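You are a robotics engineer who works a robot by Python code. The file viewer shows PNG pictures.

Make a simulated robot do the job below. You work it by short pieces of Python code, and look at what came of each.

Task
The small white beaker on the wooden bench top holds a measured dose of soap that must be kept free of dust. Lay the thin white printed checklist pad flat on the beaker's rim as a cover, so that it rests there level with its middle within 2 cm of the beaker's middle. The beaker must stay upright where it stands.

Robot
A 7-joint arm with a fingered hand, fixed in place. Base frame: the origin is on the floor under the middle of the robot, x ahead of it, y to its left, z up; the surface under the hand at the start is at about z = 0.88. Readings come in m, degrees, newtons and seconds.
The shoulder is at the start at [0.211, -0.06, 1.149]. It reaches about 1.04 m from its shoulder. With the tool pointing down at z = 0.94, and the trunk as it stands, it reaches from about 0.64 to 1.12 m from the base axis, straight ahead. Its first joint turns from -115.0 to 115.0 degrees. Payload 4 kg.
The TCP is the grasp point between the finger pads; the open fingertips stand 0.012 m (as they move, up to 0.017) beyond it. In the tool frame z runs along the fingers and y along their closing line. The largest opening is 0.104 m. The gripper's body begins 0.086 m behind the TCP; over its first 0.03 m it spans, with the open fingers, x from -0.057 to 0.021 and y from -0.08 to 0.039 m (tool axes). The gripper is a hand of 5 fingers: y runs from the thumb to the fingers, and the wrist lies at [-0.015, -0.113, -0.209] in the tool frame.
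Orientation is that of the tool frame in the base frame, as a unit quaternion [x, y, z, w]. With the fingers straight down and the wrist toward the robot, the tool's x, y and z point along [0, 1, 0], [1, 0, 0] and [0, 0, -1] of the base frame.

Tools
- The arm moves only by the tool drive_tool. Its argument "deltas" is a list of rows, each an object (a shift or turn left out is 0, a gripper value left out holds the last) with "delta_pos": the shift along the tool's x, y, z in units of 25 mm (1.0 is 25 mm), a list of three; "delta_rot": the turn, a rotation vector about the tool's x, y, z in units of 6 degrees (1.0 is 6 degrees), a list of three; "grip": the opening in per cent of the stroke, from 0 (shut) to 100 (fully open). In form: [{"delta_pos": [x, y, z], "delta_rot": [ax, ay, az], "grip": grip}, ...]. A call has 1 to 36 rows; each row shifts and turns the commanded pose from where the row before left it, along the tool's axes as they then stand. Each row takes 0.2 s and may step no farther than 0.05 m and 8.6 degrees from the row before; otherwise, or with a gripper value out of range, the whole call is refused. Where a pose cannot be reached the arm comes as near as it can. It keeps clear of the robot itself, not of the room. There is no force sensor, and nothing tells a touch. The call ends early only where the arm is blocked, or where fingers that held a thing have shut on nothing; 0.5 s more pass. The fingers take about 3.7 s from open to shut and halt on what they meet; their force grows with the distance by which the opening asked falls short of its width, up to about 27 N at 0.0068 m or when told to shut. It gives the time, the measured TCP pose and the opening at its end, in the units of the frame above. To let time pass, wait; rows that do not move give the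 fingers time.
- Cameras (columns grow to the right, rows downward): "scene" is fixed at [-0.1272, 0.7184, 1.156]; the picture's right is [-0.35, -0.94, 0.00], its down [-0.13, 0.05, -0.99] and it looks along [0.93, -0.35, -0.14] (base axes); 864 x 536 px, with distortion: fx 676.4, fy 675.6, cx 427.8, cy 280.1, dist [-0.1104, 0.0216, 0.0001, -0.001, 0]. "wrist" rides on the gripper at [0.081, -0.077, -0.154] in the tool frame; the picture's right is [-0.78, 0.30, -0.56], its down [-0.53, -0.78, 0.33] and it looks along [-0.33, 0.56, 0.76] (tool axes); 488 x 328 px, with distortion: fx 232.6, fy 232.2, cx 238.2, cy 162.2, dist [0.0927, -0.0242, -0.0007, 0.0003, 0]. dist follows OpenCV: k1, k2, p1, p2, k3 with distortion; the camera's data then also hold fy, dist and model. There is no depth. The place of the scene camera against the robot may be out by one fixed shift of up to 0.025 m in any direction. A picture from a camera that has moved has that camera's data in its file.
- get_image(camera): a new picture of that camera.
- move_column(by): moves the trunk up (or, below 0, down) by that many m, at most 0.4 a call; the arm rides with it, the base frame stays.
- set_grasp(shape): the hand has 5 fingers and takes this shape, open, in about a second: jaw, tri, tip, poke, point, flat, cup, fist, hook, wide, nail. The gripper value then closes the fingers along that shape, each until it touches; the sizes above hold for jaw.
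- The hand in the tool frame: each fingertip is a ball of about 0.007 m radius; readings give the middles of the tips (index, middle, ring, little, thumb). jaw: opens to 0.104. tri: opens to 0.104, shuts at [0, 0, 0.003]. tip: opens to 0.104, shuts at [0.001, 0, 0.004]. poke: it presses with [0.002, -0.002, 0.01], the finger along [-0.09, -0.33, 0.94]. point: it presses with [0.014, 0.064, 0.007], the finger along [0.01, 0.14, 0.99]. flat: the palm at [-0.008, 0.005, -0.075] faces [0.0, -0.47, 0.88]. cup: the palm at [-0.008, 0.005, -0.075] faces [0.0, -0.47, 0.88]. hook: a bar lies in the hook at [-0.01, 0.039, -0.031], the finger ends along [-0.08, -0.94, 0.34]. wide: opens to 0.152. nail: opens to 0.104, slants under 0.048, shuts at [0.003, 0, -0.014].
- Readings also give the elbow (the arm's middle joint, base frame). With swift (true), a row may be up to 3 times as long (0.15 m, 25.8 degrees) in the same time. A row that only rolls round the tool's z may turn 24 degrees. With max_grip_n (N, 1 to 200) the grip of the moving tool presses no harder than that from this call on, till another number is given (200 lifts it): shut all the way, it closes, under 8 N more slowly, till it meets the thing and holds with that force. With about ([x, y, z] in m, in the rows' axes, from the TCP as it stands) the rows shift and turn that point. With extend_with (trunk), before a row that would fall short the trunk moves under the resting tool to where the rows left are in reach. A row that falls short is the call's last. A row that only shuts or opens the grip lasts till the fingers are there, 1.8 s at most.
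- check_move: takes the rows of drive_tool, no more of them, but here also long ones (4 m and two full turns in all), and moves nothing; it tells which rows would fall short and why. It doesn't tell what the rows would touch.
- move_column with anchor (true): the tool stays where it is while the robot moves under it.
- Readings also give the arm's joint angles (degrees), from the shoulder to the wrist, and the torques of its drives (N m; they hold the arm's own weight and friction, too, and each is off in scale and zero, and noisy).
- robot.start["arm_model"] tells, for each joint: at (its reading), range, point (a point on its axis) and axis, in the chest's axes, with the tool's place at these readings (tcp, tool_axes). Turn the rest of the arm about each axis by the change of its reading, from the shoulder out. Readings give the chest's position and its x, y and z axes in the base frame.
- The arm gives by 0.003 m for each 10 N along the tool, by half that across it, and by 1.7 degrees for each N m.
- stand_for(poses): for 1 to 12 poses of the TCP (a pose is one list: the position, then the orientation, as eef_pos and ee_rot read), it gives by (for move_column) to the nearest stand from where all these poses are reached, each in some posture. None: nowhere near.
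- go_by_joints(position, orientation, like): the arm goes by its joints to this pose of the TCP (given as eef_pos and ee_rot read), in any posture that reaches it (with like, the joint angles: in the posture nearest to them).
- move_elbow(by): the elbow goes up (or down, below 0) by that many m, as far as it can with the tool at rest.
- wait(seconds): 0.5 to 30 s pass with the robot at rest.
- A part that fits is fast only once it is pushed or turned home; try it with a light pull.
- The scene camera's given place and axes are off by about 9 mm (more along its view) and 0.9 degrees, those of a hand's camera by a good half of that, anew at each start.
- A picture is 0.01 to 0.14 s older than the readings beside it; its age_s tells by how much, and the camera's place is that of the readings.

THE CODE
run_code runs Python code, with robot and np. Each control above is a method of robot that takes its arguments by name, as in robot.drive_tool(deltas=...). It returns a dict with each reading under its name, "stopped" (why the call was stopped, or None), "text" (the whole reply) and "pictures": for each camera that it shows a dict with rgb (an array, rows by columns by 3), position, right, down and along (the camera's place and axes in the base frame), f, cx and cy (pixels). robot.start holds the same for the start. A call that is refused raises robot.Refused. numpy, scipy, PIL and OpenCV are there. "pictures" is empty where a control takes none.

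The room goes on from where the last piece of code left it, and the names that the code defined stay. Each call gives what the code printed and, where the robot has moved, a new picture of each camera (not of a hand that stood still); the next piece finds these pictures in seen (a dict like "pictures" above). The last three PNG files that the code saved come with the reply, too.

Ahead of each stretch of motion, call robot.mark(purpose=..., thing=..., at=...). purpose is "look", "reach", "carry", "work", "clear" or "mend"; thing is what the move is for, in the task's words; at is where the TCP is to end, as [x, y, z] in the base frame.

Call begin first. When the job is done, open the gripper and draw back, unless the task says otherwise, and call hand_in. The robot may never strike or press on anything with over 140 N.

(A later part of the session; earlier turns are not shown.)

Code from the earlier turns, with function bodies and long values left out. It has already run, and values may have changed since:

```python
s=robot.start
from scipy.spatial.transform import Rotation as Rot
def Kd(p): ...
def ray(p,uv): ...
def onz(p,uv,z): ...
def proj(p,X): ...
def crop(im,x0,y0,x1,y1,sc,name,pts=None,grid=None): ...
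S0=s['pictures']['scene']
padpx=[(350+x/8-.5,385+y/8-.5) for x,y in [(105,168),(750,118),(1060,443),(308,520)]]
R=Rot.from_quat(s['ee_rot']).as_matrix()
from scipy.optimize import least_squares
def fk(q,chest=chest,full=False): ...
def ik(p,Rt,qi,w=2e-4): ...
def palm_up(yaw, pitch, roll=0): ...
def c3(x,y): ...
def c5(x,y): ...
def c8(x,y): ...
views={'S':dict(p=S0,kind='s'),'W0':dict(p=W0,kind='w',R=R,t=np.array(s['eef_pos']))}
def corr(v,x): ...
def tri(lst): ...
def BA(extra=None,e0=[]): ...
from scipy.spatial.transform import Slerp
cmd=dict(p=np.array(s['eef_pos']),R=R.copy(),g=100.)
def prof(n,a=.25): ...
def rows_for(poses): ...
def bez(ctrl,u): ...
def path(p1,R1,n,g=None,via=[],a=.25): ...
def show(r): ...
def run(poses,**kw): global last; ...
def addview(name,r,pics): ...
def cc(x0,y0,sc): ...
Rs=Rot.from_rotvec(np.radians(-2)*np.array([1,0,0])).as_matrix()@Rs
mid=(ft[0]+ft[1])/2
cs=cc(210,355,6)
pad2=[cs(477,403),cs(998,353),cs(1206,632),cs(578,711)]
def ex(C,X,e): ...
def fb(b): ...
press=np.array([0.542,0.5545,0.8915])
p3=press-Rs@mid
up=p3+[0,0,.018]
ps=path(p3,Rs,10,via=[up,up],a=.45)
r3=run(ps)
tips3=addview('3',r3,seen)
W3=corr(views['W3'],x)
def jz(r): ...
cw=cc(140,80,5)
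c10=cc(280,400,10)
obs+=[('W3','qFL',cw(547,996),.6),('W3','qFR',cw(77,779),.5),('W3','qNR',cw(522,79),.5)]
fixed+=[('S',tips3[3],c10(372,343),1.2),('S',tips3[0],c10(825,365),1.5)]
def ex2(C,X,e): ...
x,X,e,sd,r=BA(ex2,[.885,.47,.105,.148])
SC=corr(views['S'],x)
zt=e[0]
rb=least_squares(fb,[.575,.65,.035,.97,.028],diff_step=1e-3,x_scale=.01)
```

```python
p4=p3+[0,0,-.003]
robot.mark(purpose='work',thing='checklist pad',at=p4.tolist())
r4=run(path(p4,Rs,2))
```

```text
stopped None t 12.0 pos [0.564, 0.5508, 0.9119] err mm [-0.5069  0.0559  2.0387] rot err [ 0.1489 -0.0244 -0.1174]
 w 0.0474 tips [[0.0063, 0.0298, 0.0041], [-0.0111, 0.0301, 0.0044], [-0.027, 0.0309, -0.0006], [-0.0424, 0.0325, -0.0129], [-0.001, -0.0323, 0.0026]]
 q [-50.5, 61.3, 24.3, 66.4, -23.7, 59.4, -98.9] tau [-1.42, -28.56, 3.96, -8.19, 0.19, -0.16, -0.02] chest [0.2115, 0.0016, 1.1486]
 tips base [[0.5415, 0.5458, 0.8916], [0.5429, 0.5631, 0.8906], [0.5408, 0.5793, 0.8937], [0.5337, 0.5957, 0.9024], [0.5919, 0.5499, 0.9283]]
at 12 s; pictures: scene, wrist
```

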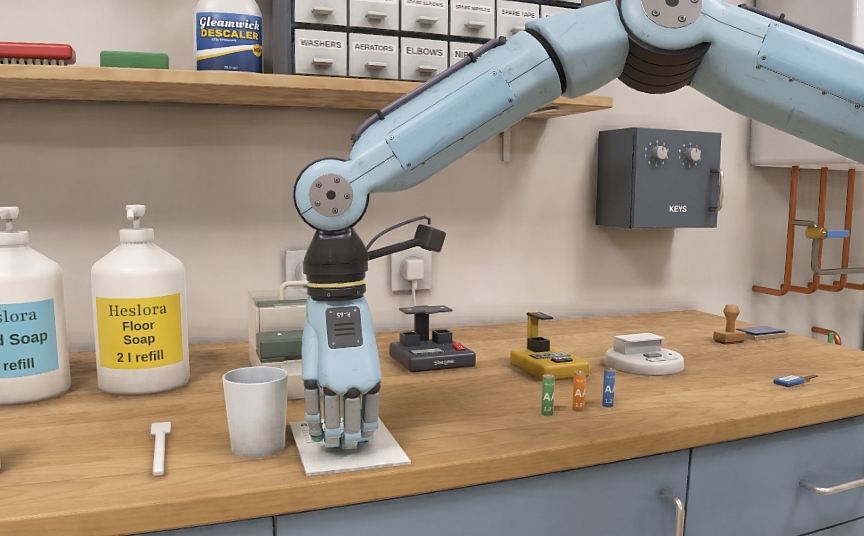

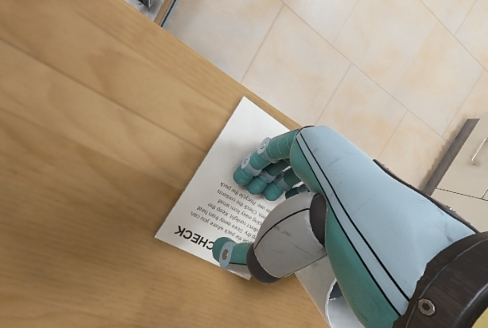

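```python
p5=p4+[-.056,-.015,-.001]
robot.mark(purpose='work',thing='checklist pad',at=p5.tolist())
ps=[(np.r_[q[0][:2],p5[2]],q[1],None) for q in path(p5,Rs,10,a=.35)]
r5=run(ps)
```

```text
stopped None t 14.4 pos [0.5085, 0.5352, 0.9124] err mm [-0.0069 -0.5441  3.5387] rot err [ 0.1489 -0.0244 -0.1174]
 w 0.0475 tips [[0.0061, 0.0317, 0.0036], [-0.0114, 0.0313, 0.0038], [-0.027, 0.0309, -0.0006], [-0.0424, 0.0325, -0.0129], [-0.001, -0.0323, 0.0026]]
 q [-52.3, 56.6, 24.3, 77.0, -23.8, 53.7, -93.3] tau [-3.55, -25.06, 4.79, -6.03, 0.83, -0.08, -0.08] chest [0.2115, 0.0014, 1.1486]
 tips base [[0.4842, 0.5305, 0.8914], [0.4861, 0.5479, 0.8909], [0.4853, 0.5637, 0.8942], [0.4782, 0.5801, 0.9029], [0.5364, 0.5343, 0.9288]]
at 14 s; pictures: scene, wrist
```

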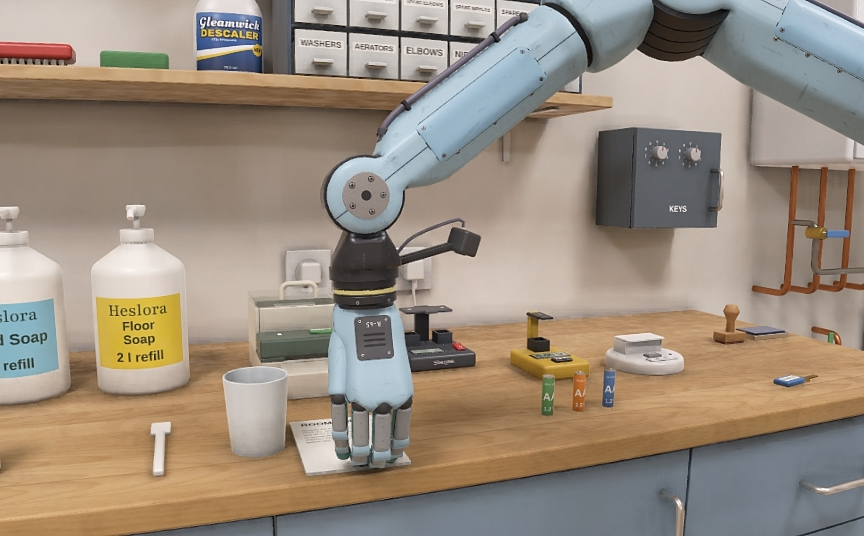

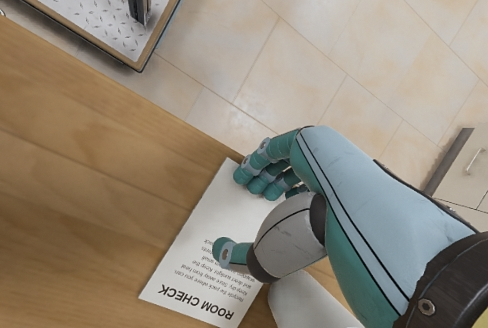

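```python
tips5=addview('5',r5,seen)
W0c=corr(views['W0'],x);W1=corr(views['W1'],x);W5=corr(views['W5'],x)
for n,w,sc in [('PIP',(793,431),(221,655)),('DIP',(754,441),(199,777)),('thIP',(654,820),(547,751))]:
    Xp=tri([(W0c,c3(*w)),(SC,c8(*sc))]); print(n,R.T@(Xp-s['eef_pos']))
print('beige front right bottom',onz(SC,cs(815,236),.881),'second',onz(SC,cs(864,160),.881))
crop(S0['rgb'],235,270,375,410,8,'a.png',None,10)
crop(W1['rgb'],140,250,290,328,8,'b.png',None,10)
crop(W5['rgb'],120,130,380,328,5,'c.png',np.r_[proj(W5,tips5),proj(W5,np.array([X[k] for k in('qFL','qFR','qNR')]))],10)
```

```text
PIP [ 0.0152  0.0427 -0.0351]
DIP [ 0.0134  0.0526 -0.0114]
thIP [ 0.0098 -0.0546 -0.0185]
beige front right bottom [0.725  0.5191 0.881 ] second [0.779  0.4942 0.881 ]
at 14 s; pictures: a.png, b.png, c.png
```

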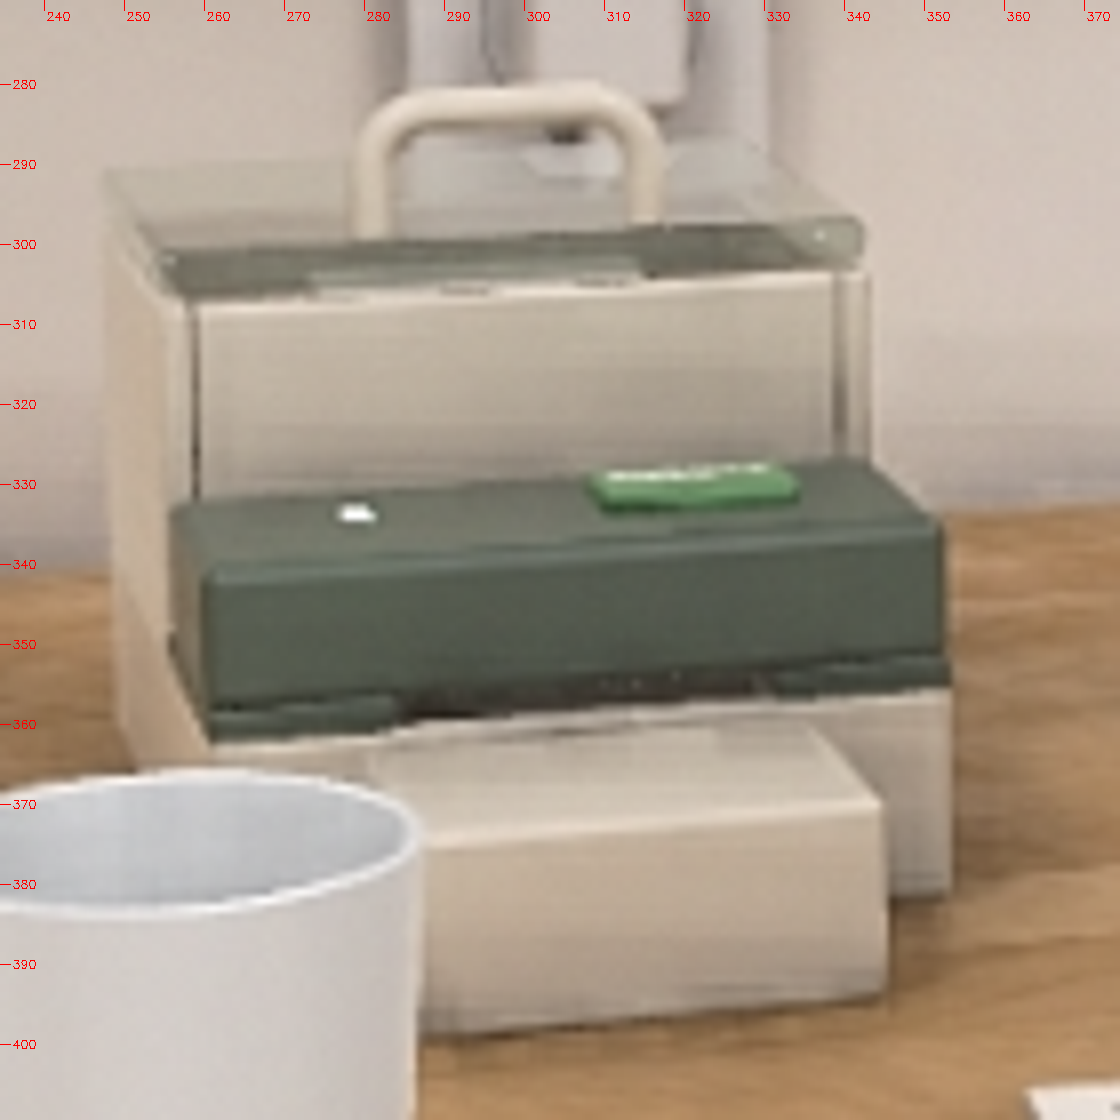

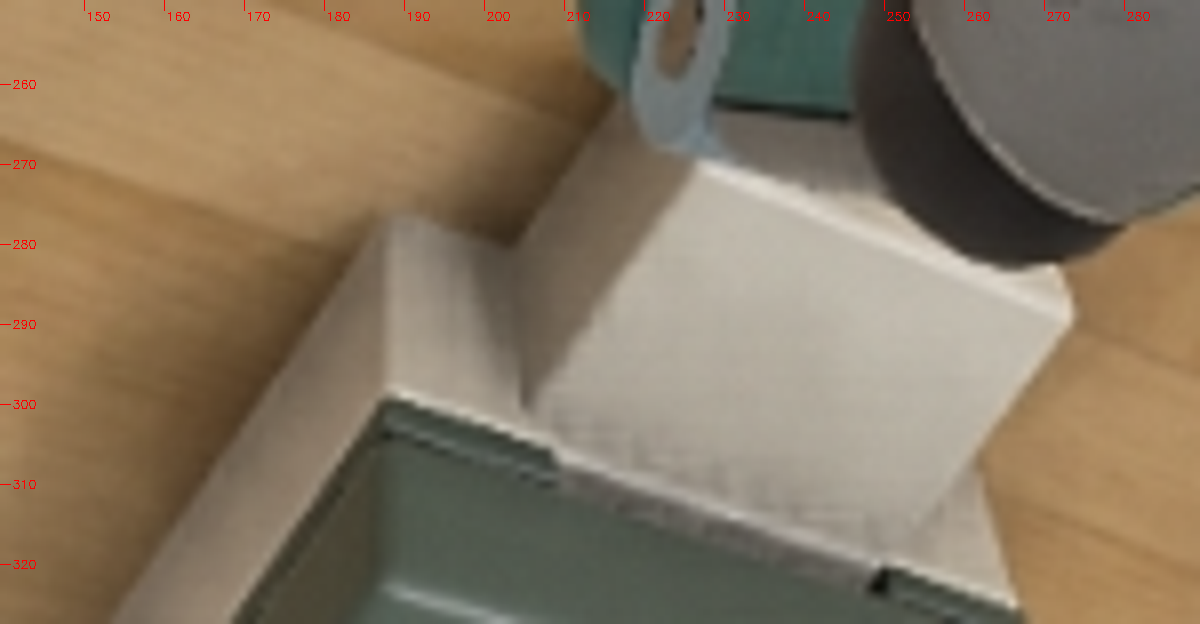

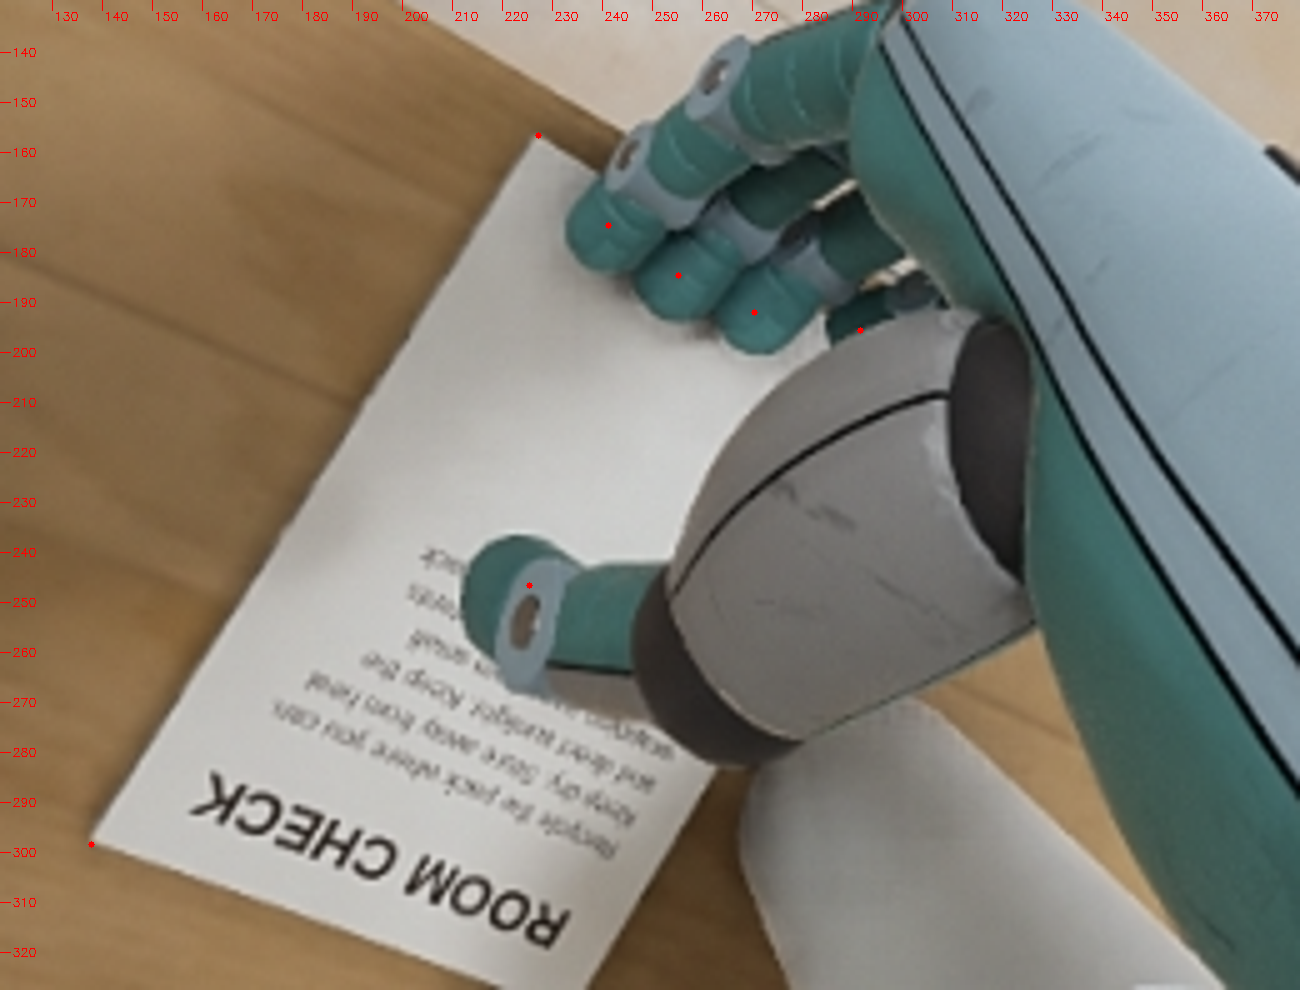

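```python
fo=np.array(s['fingertips']); f45=np.array(r3['fingertips'])
def tips_at(g): return f45+(fo-f45)*(g-45)/55
Rp=Rot.from_rotvec(np.radians(11)*np.array([1,0,0])).as_matrix()@palm_up(-13,62)
BK=np.array([0.571,0.650])
def clear(p,Rm,g):
    t=tips_at(g); segs=[(t[3],[-.047,.018,-.072],.010),([-.047,.018,-.072],[-.045,-.03,-.12],.013),(t[2],[-.03,.025,-.07],.01),(t[4],[0,-.03,-.1],.014)]
    m=9
    for a,b,rad in segs:
        for k in np.linspace(0,1,12):
            q=p+Rm@((1-k)*np.array(a)+k*np.array(b)); zc=min(q[2],.962); rr=.028+.0065*(zc-.881)/.081
            m=min(m,np.hypot(max(np.linalg.norm(q[:2]-BK)-rr,0),q[2]-zc)-rad)
    return m
land=np.array([0.641,0.553,0.8865]); end=np.array([0.575,0.552,0.8862])
i0=cmd['p']+cmd['R']@f45[0]
sl=Slerp([0,1],Rot.from_matrix([cmd['R'],Rp]))
ps=[];n=17
for k,uu in enumerate(prof(n,.35)):
    uu=min(uu,1); g_=min(100,45+55*(k+1)/11); Rm=sl(min(1,uu*1.15)).as_matrix()
    ip=bez([i0,i0+[0,0,.04],[.60,.535,.915],land+[.004,0,.045],land],uu)
    ps.append((ip-Rm@tips_at(g_)[0],Rm,g_))
    print(ip,round(g_),'thumb',ps[-1][0]+Rm@tips_at(g_)[4],'clear',round(clear(*ps[-1]),4))
for k in np.linspace(0,1,6):
    ip=land+(end-land)*k; print(ip,round(clear(ip-Rp@fo[0],Rp,100),4))
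print((fo-fo[0])@Rp.T)
print(robot.check_move(deltas=rows_for(ps))['text'])
```

```text
[0.4847 0.5311 0.8891] 50 thumb [0.5405 0.5344 0.9295] clear 0.0736
[0.4857 0.5311 0.8935] 55 thumb [0.5457 0.5334 0.9364] clear 0.0728
[0.4896 0.5313 0.8994] 60 thumb [0.5538 0.5321 0.9445] clear 0.0709
[0.4981 0.5317 0.9055] 65 thumb [0.5667 0.5306 0.9526] clear 0.0632
[0.5117 0.5326 0.9108] 70 thumb [0.5849 0.5291 0.9596] clear 0.051
[0.5293 0.534  0.9146] 75 thumb [0.607  0.5278 0.9649] clear 0.0375
[0.5486 0.5359 0.9171] 80 thumb [0.6308 0.5267 0.9687] clear 0.0264
[0.5682 0.5381 0.9185] 85 thumb [0.655  0.5259 0.9712] clear 0.02
[0.587  0.5407 0.9187] 90 thumb [0.6783 0.5252 0.9724] clear 0.02
[0.6039 0.5435 0.9179] 95 thumb [0.6997 0.5245 0.9723] clear 0.0245
[0.6182 0.5463 0.9158] 100 thumb [0.7185 0.5237 0.9706] clear 0.0311
[0.6293 0.5489 0.912 ] 100 thumb [0.73   0.5239 0.9651] clear 0.0381
[0.6365 0.5509 0.9065] 100 thumb [0.7374 0.5238 0.958 ] clear 0.0435
[0.64   0.5522 0.8998] 100 thumb [0.7411 0.5244 0.9508] clear 0.0464
[0.6412 0.5528 0.8932] 100 thumb [0.7422 0.525  0.9442] clear 0.0474
[0.6411 0.553  0.8883] 100 thumb [0.7422 0.5252 0.9393] clear 0.0477
[0.641  0.553  0.8865] 100 thumb [0.742  0.5252 0.9375] clear 0.0478
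[0.641  0.553  0.8865] 0.0478
[0.6278 0.5528 0.8864] 0.0376
[0.6146 0.5526 0.8864] 0.0285
[0.6014 0.5524 0.8863] 0.0208
[0.5882 0.5522 0.8863] 0.0153
[0.575  0.552  0.8862] 0.0125
[[ 0.      0.      0.    ]
 [ 0.0036  0.0167  0.002 ]
 [ 0.0061  0.033   0.0089]
 [ 0.0017  0.0451  0.0286]
 [ 0.101  -0.0278  0.051 ]]
every row is in reach
fingertips at the last pose, as now bent (base frame): [[0.665, 0.545, 0.898], [0.669, 0.562, 0.901], [0.671, 0.577, 0.907], [0.667, 0.591, 0.92], [0.72, 0.533, 0.926]]
at 14 s; pictures: scene, wrist
```

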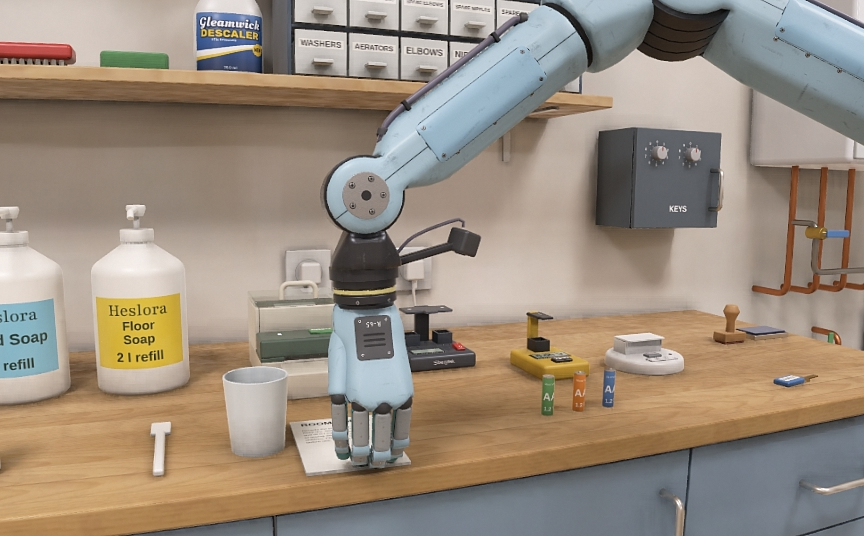

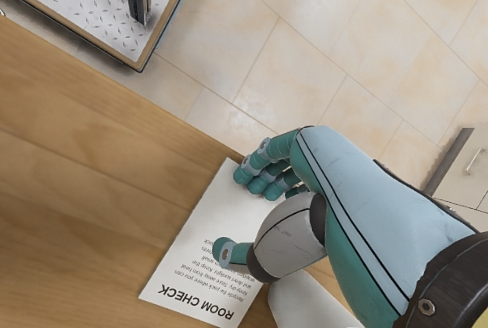

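```python
ps=[]
for k,uu in enumerate(prof(n,.3)):
    uu=min(uu,1); g_=float(np.clip(45+55*(k-1)/11,45,100)); Rm=sl(min(1,uu*1.15)).as_matrix()
    ip=bez([i0,i0+[0,0,.04],[.60,.535,.915],land+[.004,0,.045],land],uu)
    ps.append((ip-Rm@tips_at(g_)[0],Rm,g_))
robot.mark(purpose='mend',thing='checklist pad',at=ps[-1][0].tolist())
r6=run(ps)
```

```text
stopped None t 18.2 pos [0.6916, 0.5419, 0.9155] err mm [ 0.8403 -0.4715  1.1796] rot err [-0.0872  0.0515 -0.0005]
 w 0.1033 tips [[0.0055, 0.059, 0.0033], [-0.0122, 0.0581, 0.0049], [-0.0279, 0.059, 0.0001], [-0.0429, 0.0565, -0.0188], [-0.0005, -0.06, 0.0016]]
 q [-36.4, 67.5, 32.0, 54.7, -16.8, 58.2, -110.6] tau [-1.62, -30.41, 5.03, -8.72, 0.48, -0.16, -0.1] chest [0.2117, 0.0014, 1.1486]
 tips base [[0.6411, 0.5536, 0.8866], [0.6466, 0.5704, 0.8888], [0.6471, 0.5854, 0.8956], [0.644, 0.5978, 0.9162], [0.7441, 0.5254, 0.9395]]
at 18 s; pictures: scene, wrist
```

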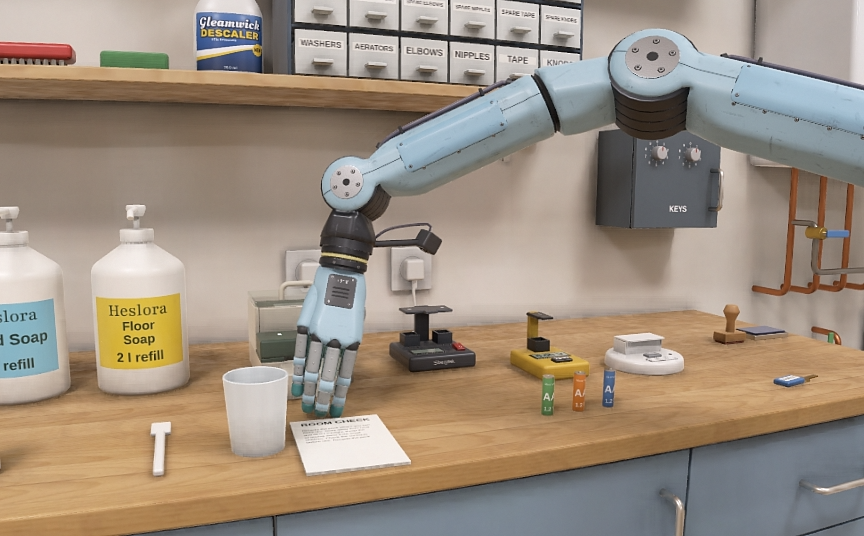

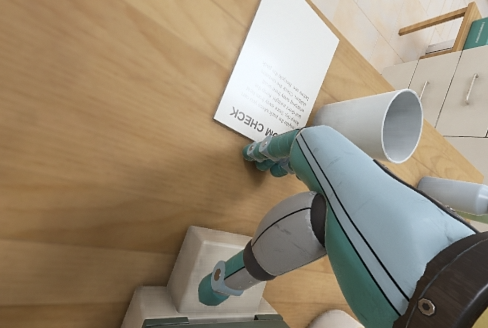

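```python
tips6=addview('6',r6,seen)
W6=corr(views['W6'],x)
th=np.linspace(0,2*np.pi,24,endpoint=False); b=rb.x
ring=np.c_[b[0]+b[2]*np.cos(th),b[1]+b[2]*np.sin(th),b[3]+0*th]
crop(seen['scene']['rgb'],270,350,390,440,10,'a.png',proj(SC,tips6),10)
crop(W6['rgb'],200,0,440,190,6,'b.png',np.r_[proj(W6,tips6),proj(W6,ring),proj(W6,np.array([X['qFR'],X['qFL']+X['qNR']-X['qFR']]))],10)
```

```text
at 18 s; pictures: a.png, b.png
```

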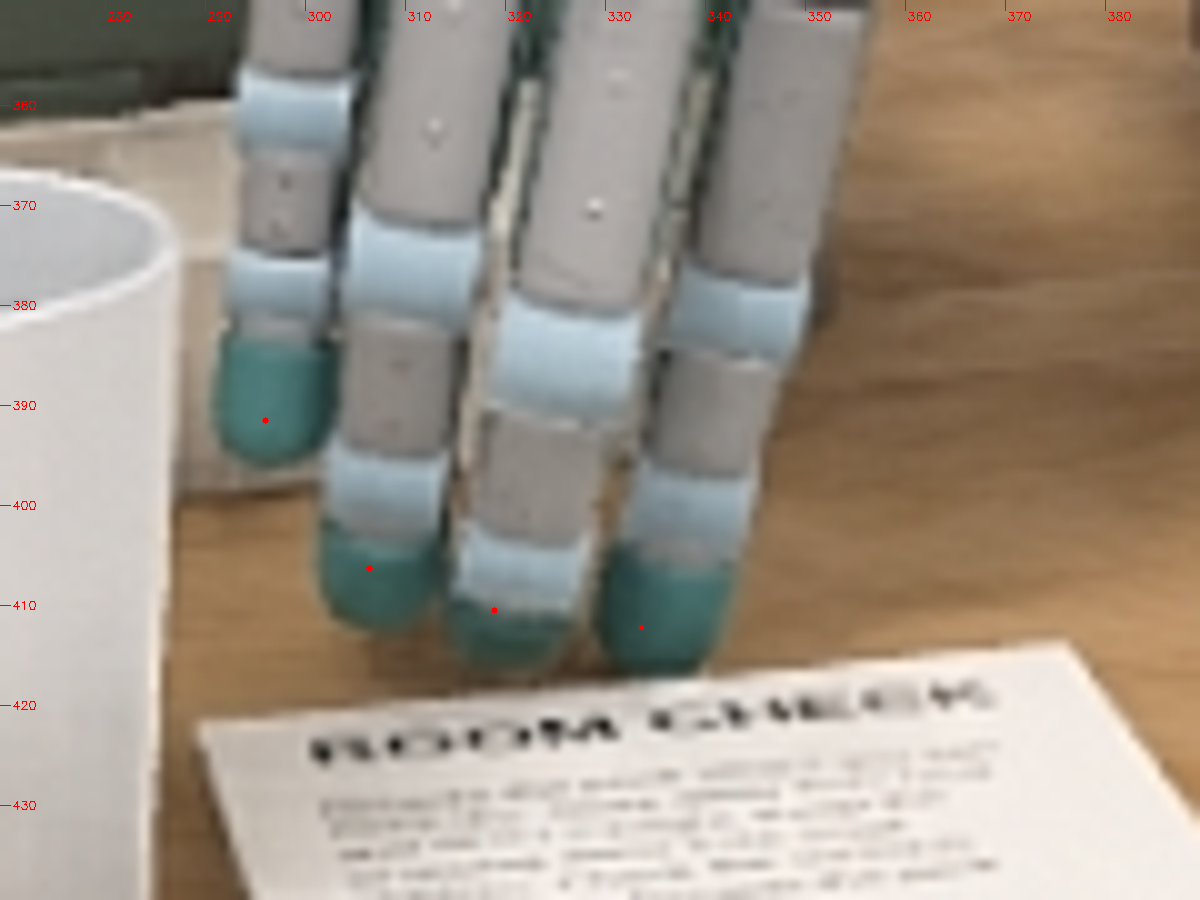

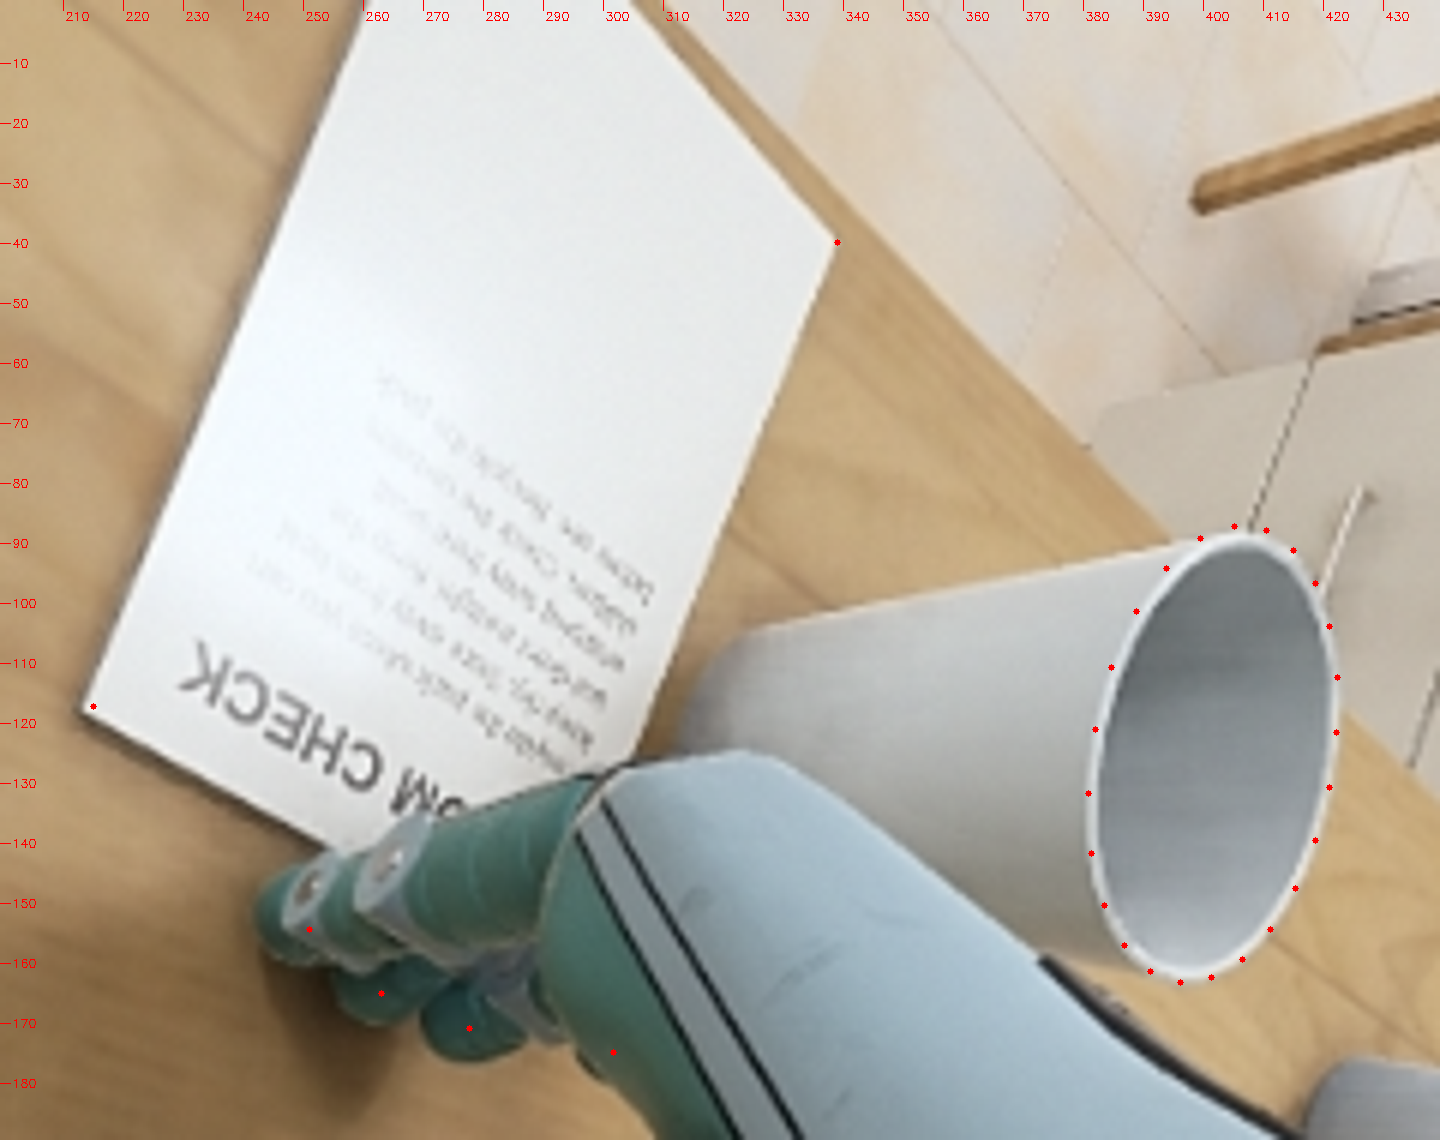

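```python
p7=cmd['p']+[-.066,-.0005,-.0007]
robot.mark(purpose='work',thing='checklist pad',at=p7.tolist())
ps=[(np.r_[q[0][:2],p7[2]],q[1],None) for q in path(p7,Rp,11,a=.35)]
r7=run(ps)
```

```text
stopped None t 21.0 pos [0.6249, 0.5419, 0.9162] err mm [0.1403 0.0285 2.5796] rot err [-0.0286  0.218  -0.1459]
 w 0.0998 tips [[0.0058, 0.0592, 0.002], [-0.0122, 0.0581, 0.0049], [-0.0279, 0.059, 0.0001], [-0.0429, 0.0565, -0.0188], [-0.0008, -0.0589, 0.0024]]
 q [-37.3, 61.7, 32.0, 68.5, -16.7, 49.8, -104.8] tau [-2.68, -26.87, 5.18, -6.23, 0.55, 0.04, -0.04] chest [0.2117, 0.0014, 1.1486]
 tips base [[0.5735, 0.5534, 0.8885], [0.5799, 0.5705, 0.8897], [0.5805, 0.5855, 0.8965], [0.5775, 0.5979, 0.9171], [0.6769, 0.5259, 0.9389]]
at 21 s; pictures: scene, wrist
```

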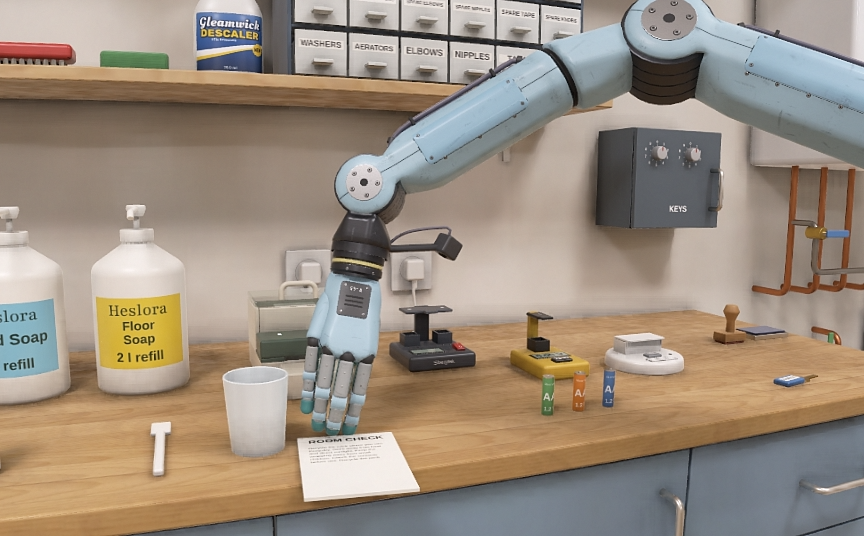

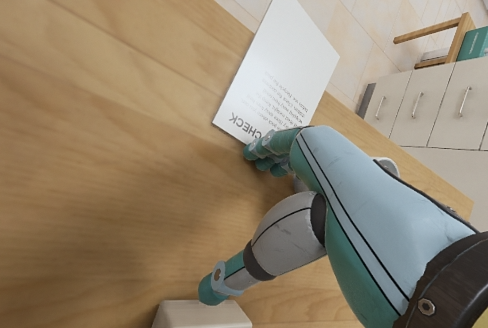

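```python
tips7=addview('7',r7,seen)
W7=corr(views['W7'],x)
crop(seen['scene']['rgb'],285,420,435,510,10,'a.png',None,10)
crop(W7['rgb'],200,0,440,190,6,'b.png',None,10)
```

```text
at 21 s; pictures: a.png, b.png
```

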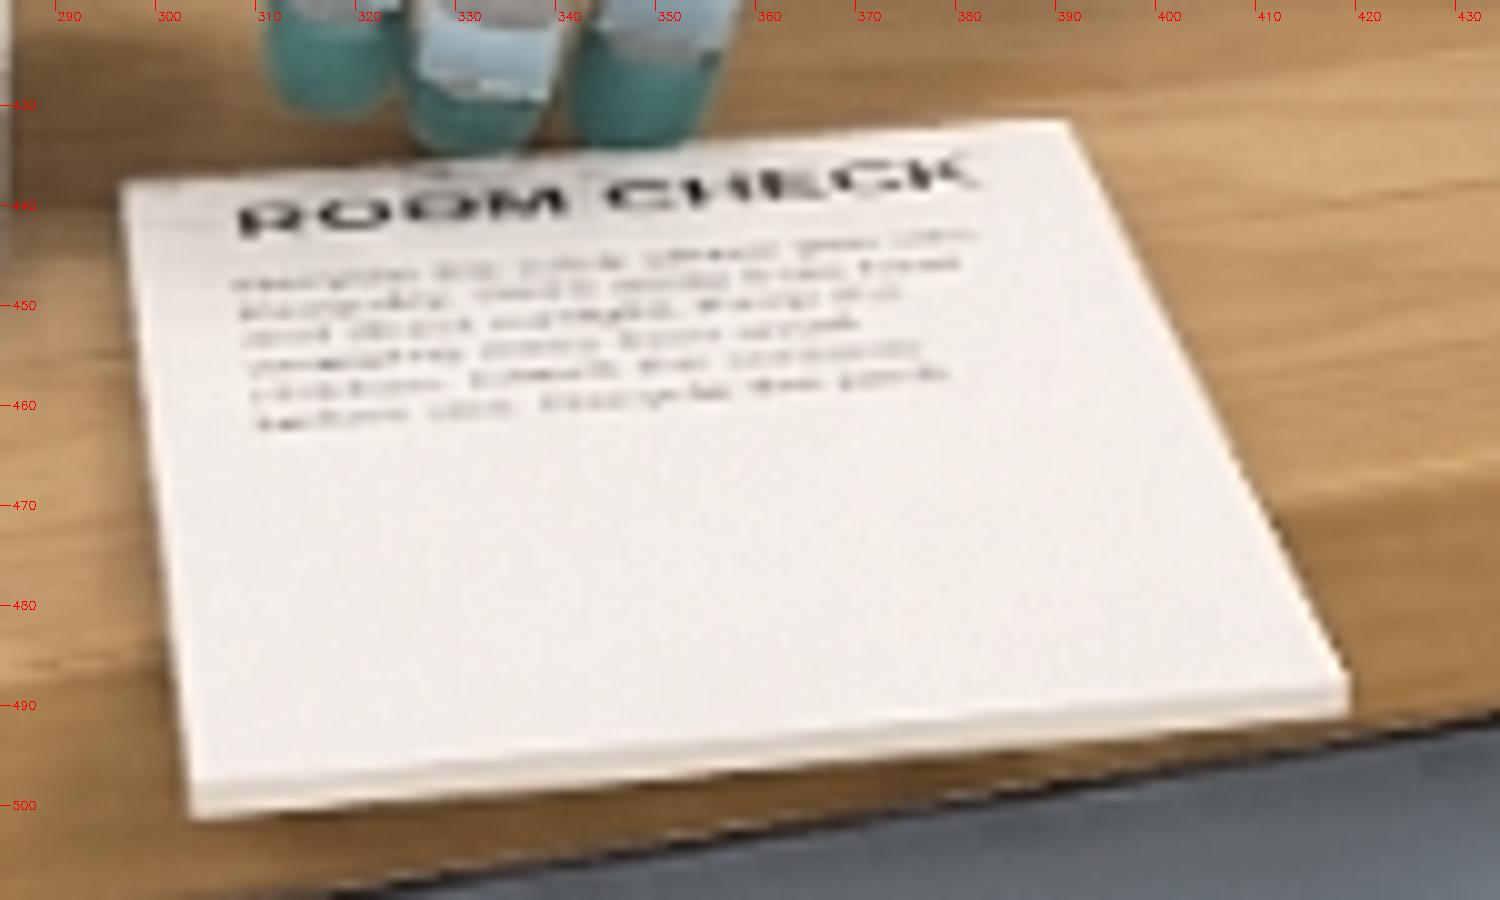

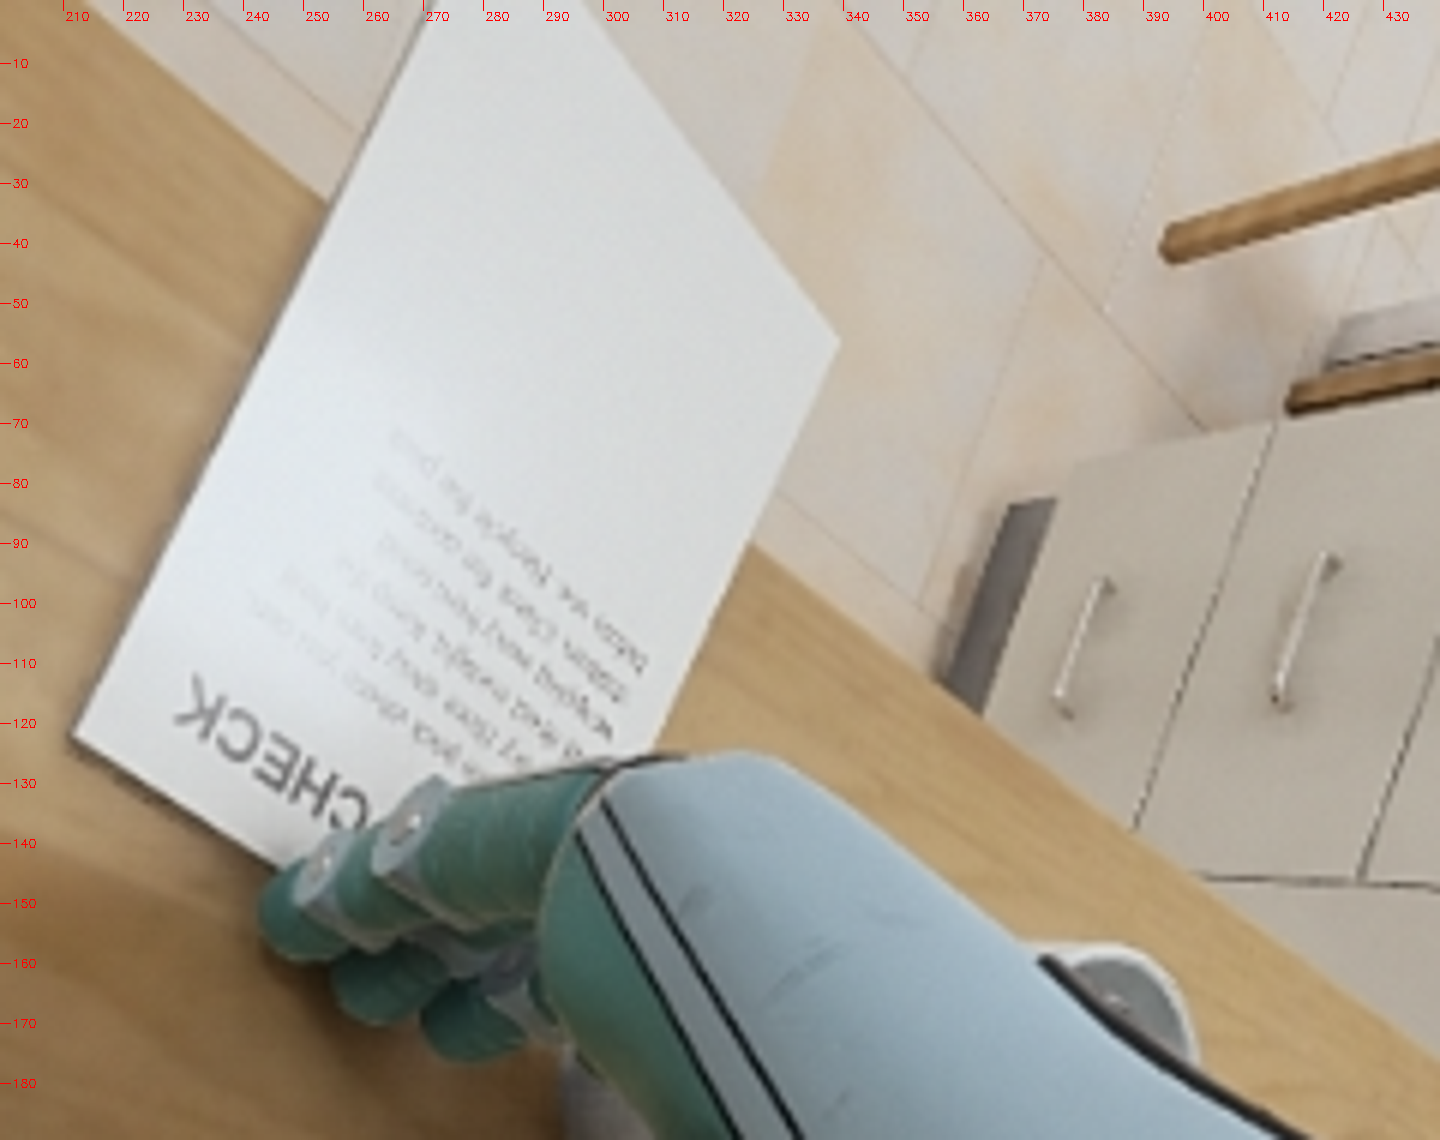

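```python
ca=cc(285,420,10); cb=cc(200,0,6)
P=np.array([onz(SC,ca(*q),zt) for q in[(119,182),(1068,119),(1350,680),(190,785)]]);print(P,P.mean(0))
print('wrist FR,NL',onz(W7,cb(71,735),zt),onz(W7,cb(841,341),zt),'edge',onz(W7,cb(325,203),.88),onz(W7,cb(752,541),.88))
print('thick px',proj(SC,P[3]-[0,0,.004])-proj(SC,P[3]))
C=P.mean(0); d=(P[0]+P[1]-P[2]-P[3]); yaw=np.degrees(np.arctan2(d[1],d[0]));print(yaw)
u=d/np.linalg.norm(d); v=np.cross([0,0,1],u)
Rg=palm_up(yaw,0)
pg=C-(.074-.016)*u-.002*v; pg[2]=.8835
pre=pg-.038*u
def padclear(p,Rm,g):
    t=tips_at(g); pts=list(t)+[t[1]+[0,.012,-.012],[-.01,.058,-.03],[-.01,.03,-.075],[0,-.045,-.02]]
    m=9
    for q in pts:
        w=p+Rm@np.array(q)-(C-[0,0,.002]); l=np.abs([w@u,w@v,w[2]])-[.074,.0525,.002]
        m=min(m,np.linalg.norm(np.maximum(l,0))-.008)
    return m
i0=cmd['p']+cmd['R']@fo[0]; i1=pre+Rg@f45[0]
sl=Slerp([0,1],Rot.from_matrix([cmd['R'],Rg]))
ps=[];n=20;qi=np.array(r7['joint angles'])
for k,uu in enumerate(prof(n,.3)):
    uu=min(uu,1); g_=float(np.clip(100-55*(k-3)/12,45,100)); w=np.clip((uu-.05)/.95,0,1); Rm=sl(w*w*(3-2*w)).as_matrix()
    ip=bez([i0,i0+[.003,-.012,.05],[.47,.535,.94],[.385,.555,.96],i1+[-.02,0,.02],i1],uu)
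    ps.append((ip-Rm@tips_at(g_)[0],Rm,g_)); qi,e_=ik(ps[-1][0],Rm,qi)
    print(ip,round(g_),'beaker',round(clear(*ps[-1]),3),'pad',round(padclear(*ps[-1]),3),qi.round(0))
print(pg,pre)
print(robot.check_move(deltas=rows_for(ps+[(pg,Rg,45)]))['text'])
```

```text
[[0.575  0.6098 0.8854]
 [0.5605 0.5057 0.8854]
 [0.4151 0.5238 0.8854]
 [0.4282 0.6281 0.8854]] [0.4947 0.5668 0.8854]
wrist FR,NL [0.5634 0.5034 0.8854] [0.4307 0.6265 0.8854] edge [0.4706 0.5163 0.88  ] [0.4701 0.6273 0.88  ]
thick px [[0.1424 4.1577]]
-7.126048204969945
[0.575  0.552  0.8879] 100 beaker 0.012 pad -0.0 [ -37.   62.   32.   68.  -17.   50. -105.]
[0.5743 0.5506 0.8935] 100 beaker 0.013 pad 0.003 [ -37.   61.   32.   69.  -17.   50. -105.]
[0.5709 0.5486 0.9016] 100 beaker 0.014 pad 0.009 [ -37.   60.   32.   70.  -17.   50. -104.]
[0.5626 0.5464 0.9105] 100 beaker 0.016 pad 0.017 [ -38.   58.   32.   72.  -17.   49. -103.]
[0.5488 0.5446 0.9188] 95 beaker 0.02 pad 0.025 [ -40.   56.   30.   75.  -18.   48. -100.]
[0.5305 0.5437 0.9257] 91 beaker 0.03 pad 0.032 [-43.  52.  28.  79. -20.  45. -96.]
[0.5099 0.5437 0.9304] 86 beaker 0.044 pad 0.037 [-48.  50.  24.  83. -23.  43. -90.]
[0.4884 0.5447 0.9328] 82 beaker 0.061 pad 0.039 [-55.  47.  19.  85. -27.  42. -83.]
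[0.4674 0.5467 0.9329] 77 beaker 0.08 pad 0.04 [-62.  46.  14.  87. -32.  42. -75.]
[0.4478 0.5493 0.9305] 72 beaker 0.094 pad 0.036 [-70.  47.   9.  88. -37.  44. -67.]
[0.4306 0.5525 0.9255] 68 beaker 0.104 pad 0.029 [-77.  48.   5.  87. -41.  47. -61.]
[0.4163 0.556  0.918 ] 63 beaker 0.115 pad 0.025 [-83.  51.   2.  85. -45.  50. -55.]
[0.4054 0.5596 0.9081] 59 beaker 0.125 pad 0.018 [-88.  55.  -1.  83. -48.  54. -51.]
[0.3983 0.5631 0.8963] 54 beaker 0.133 pad 0.016 [-91.  58.  -3.  80. -50.  57. -49.]
[0.3948 0.5661 0.8834] 50 beaker 0.14 pad 0.017 [-94.  62.  -5.  77. -51.  60. -47.]
[0.3947 0.5683 0.8714] 45 beaker 0.143 pad 0.018 [-95.  66.  -6.  75. -52.  62. -46.]
[0.3968 0.5696 0.8619] 45 beaker 0.143 pad 0.021 [-95.  68.  -7.  73. -52.  63. -46.]
[0.3996 0.5702 0.8558] 45 beaker 0.142 pad 0.024 [-96.  69.  -7.  72. -53.  63. -45.]
[0.4018 0.5704 0.8528] 45 beaker 0.14 pad 0.025 [-95.  69.  -7.  72. -53.  63. -45.]
[0.4026 0.5704 0.8519] 45 beaker 0.139 pad 0.025 [-95.  69.  -7.  72. -53.  63. -45.]
[0.4369 0.5721 0.8835] [0.3992 0.5768 0.8835]
every row is in reach
fingertips at the last pose, as now bent (base frame): [[0.439, 0.565, 0.825], [0.443, 0.583, 0.825], [0.441, 0.599, 0.825], [0.424, 0.616, 0.827], [0.439, 0.571, 0.943]]
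at 21 s; pictures: scene, wrist
```

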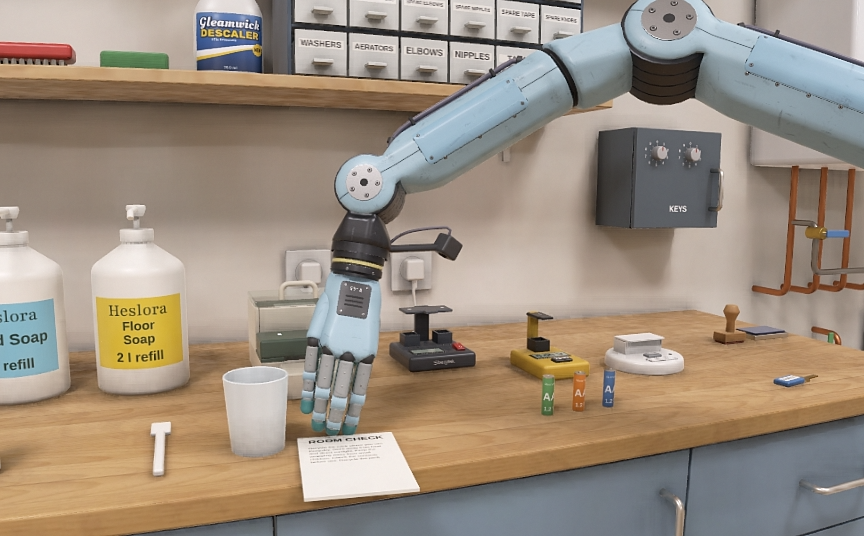

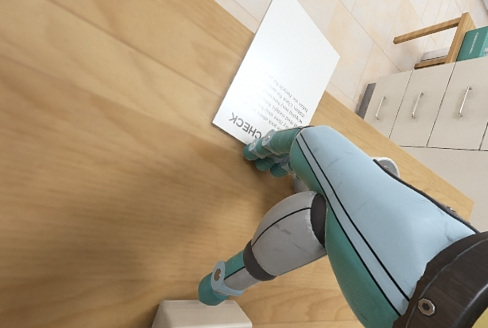

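```python
robot.mark(purpose='reach',thing='checklist pad',at=pg.tolist())
r8=run(ps)
tips8=addview('8',r8,{'scene':robot.get_image(camera='scene')['pictures']['scene'],'wrist':robot.get_image(camera='wrist')['pictures']['wrist']})
W8=corr(views['W8'],x)
crop(W8['rgb'],0,0,488,328,3,'b.png',np.r_[proj(W8,P),proj(W8,tips8)],20)
```

```text
stopped None t 26.0 pos [0.3997, 0.5766, 0.8844] err mm [ 0.5115 -0.1715  0.9   ] rot err [-0.1072  0.1215 -0.2125]
 w 0.0472 tips [[0.0053, 0.0305, 0.0038], [-0.0108, 0.0311, 0.0047], [-0.0273, 0.0326, 0.0], [-0.0426, 0.0333, -0.0117], [0.0, -0.0315, 0.0025]]
 q [-93.9, 68.8, -4.2, 72.5, -55.3, 64.7, -43.9] tau [-1.81, -30.33, -0.84, -7.87, -0.49, 0.72, -0.07] chest [0.2111, 0.0019, 1.1489]
 tips base [[0.4027, 0.5708, 0.8539], [0.4057, 0.5867, 0.8533], [0.4031, 0.6036, 0.8517], [0.3935, 0.6203, 0.851], [0.4022, 0.5763, 0.9159]]
at 26 s; pictures: scene, wrist, b.png
```

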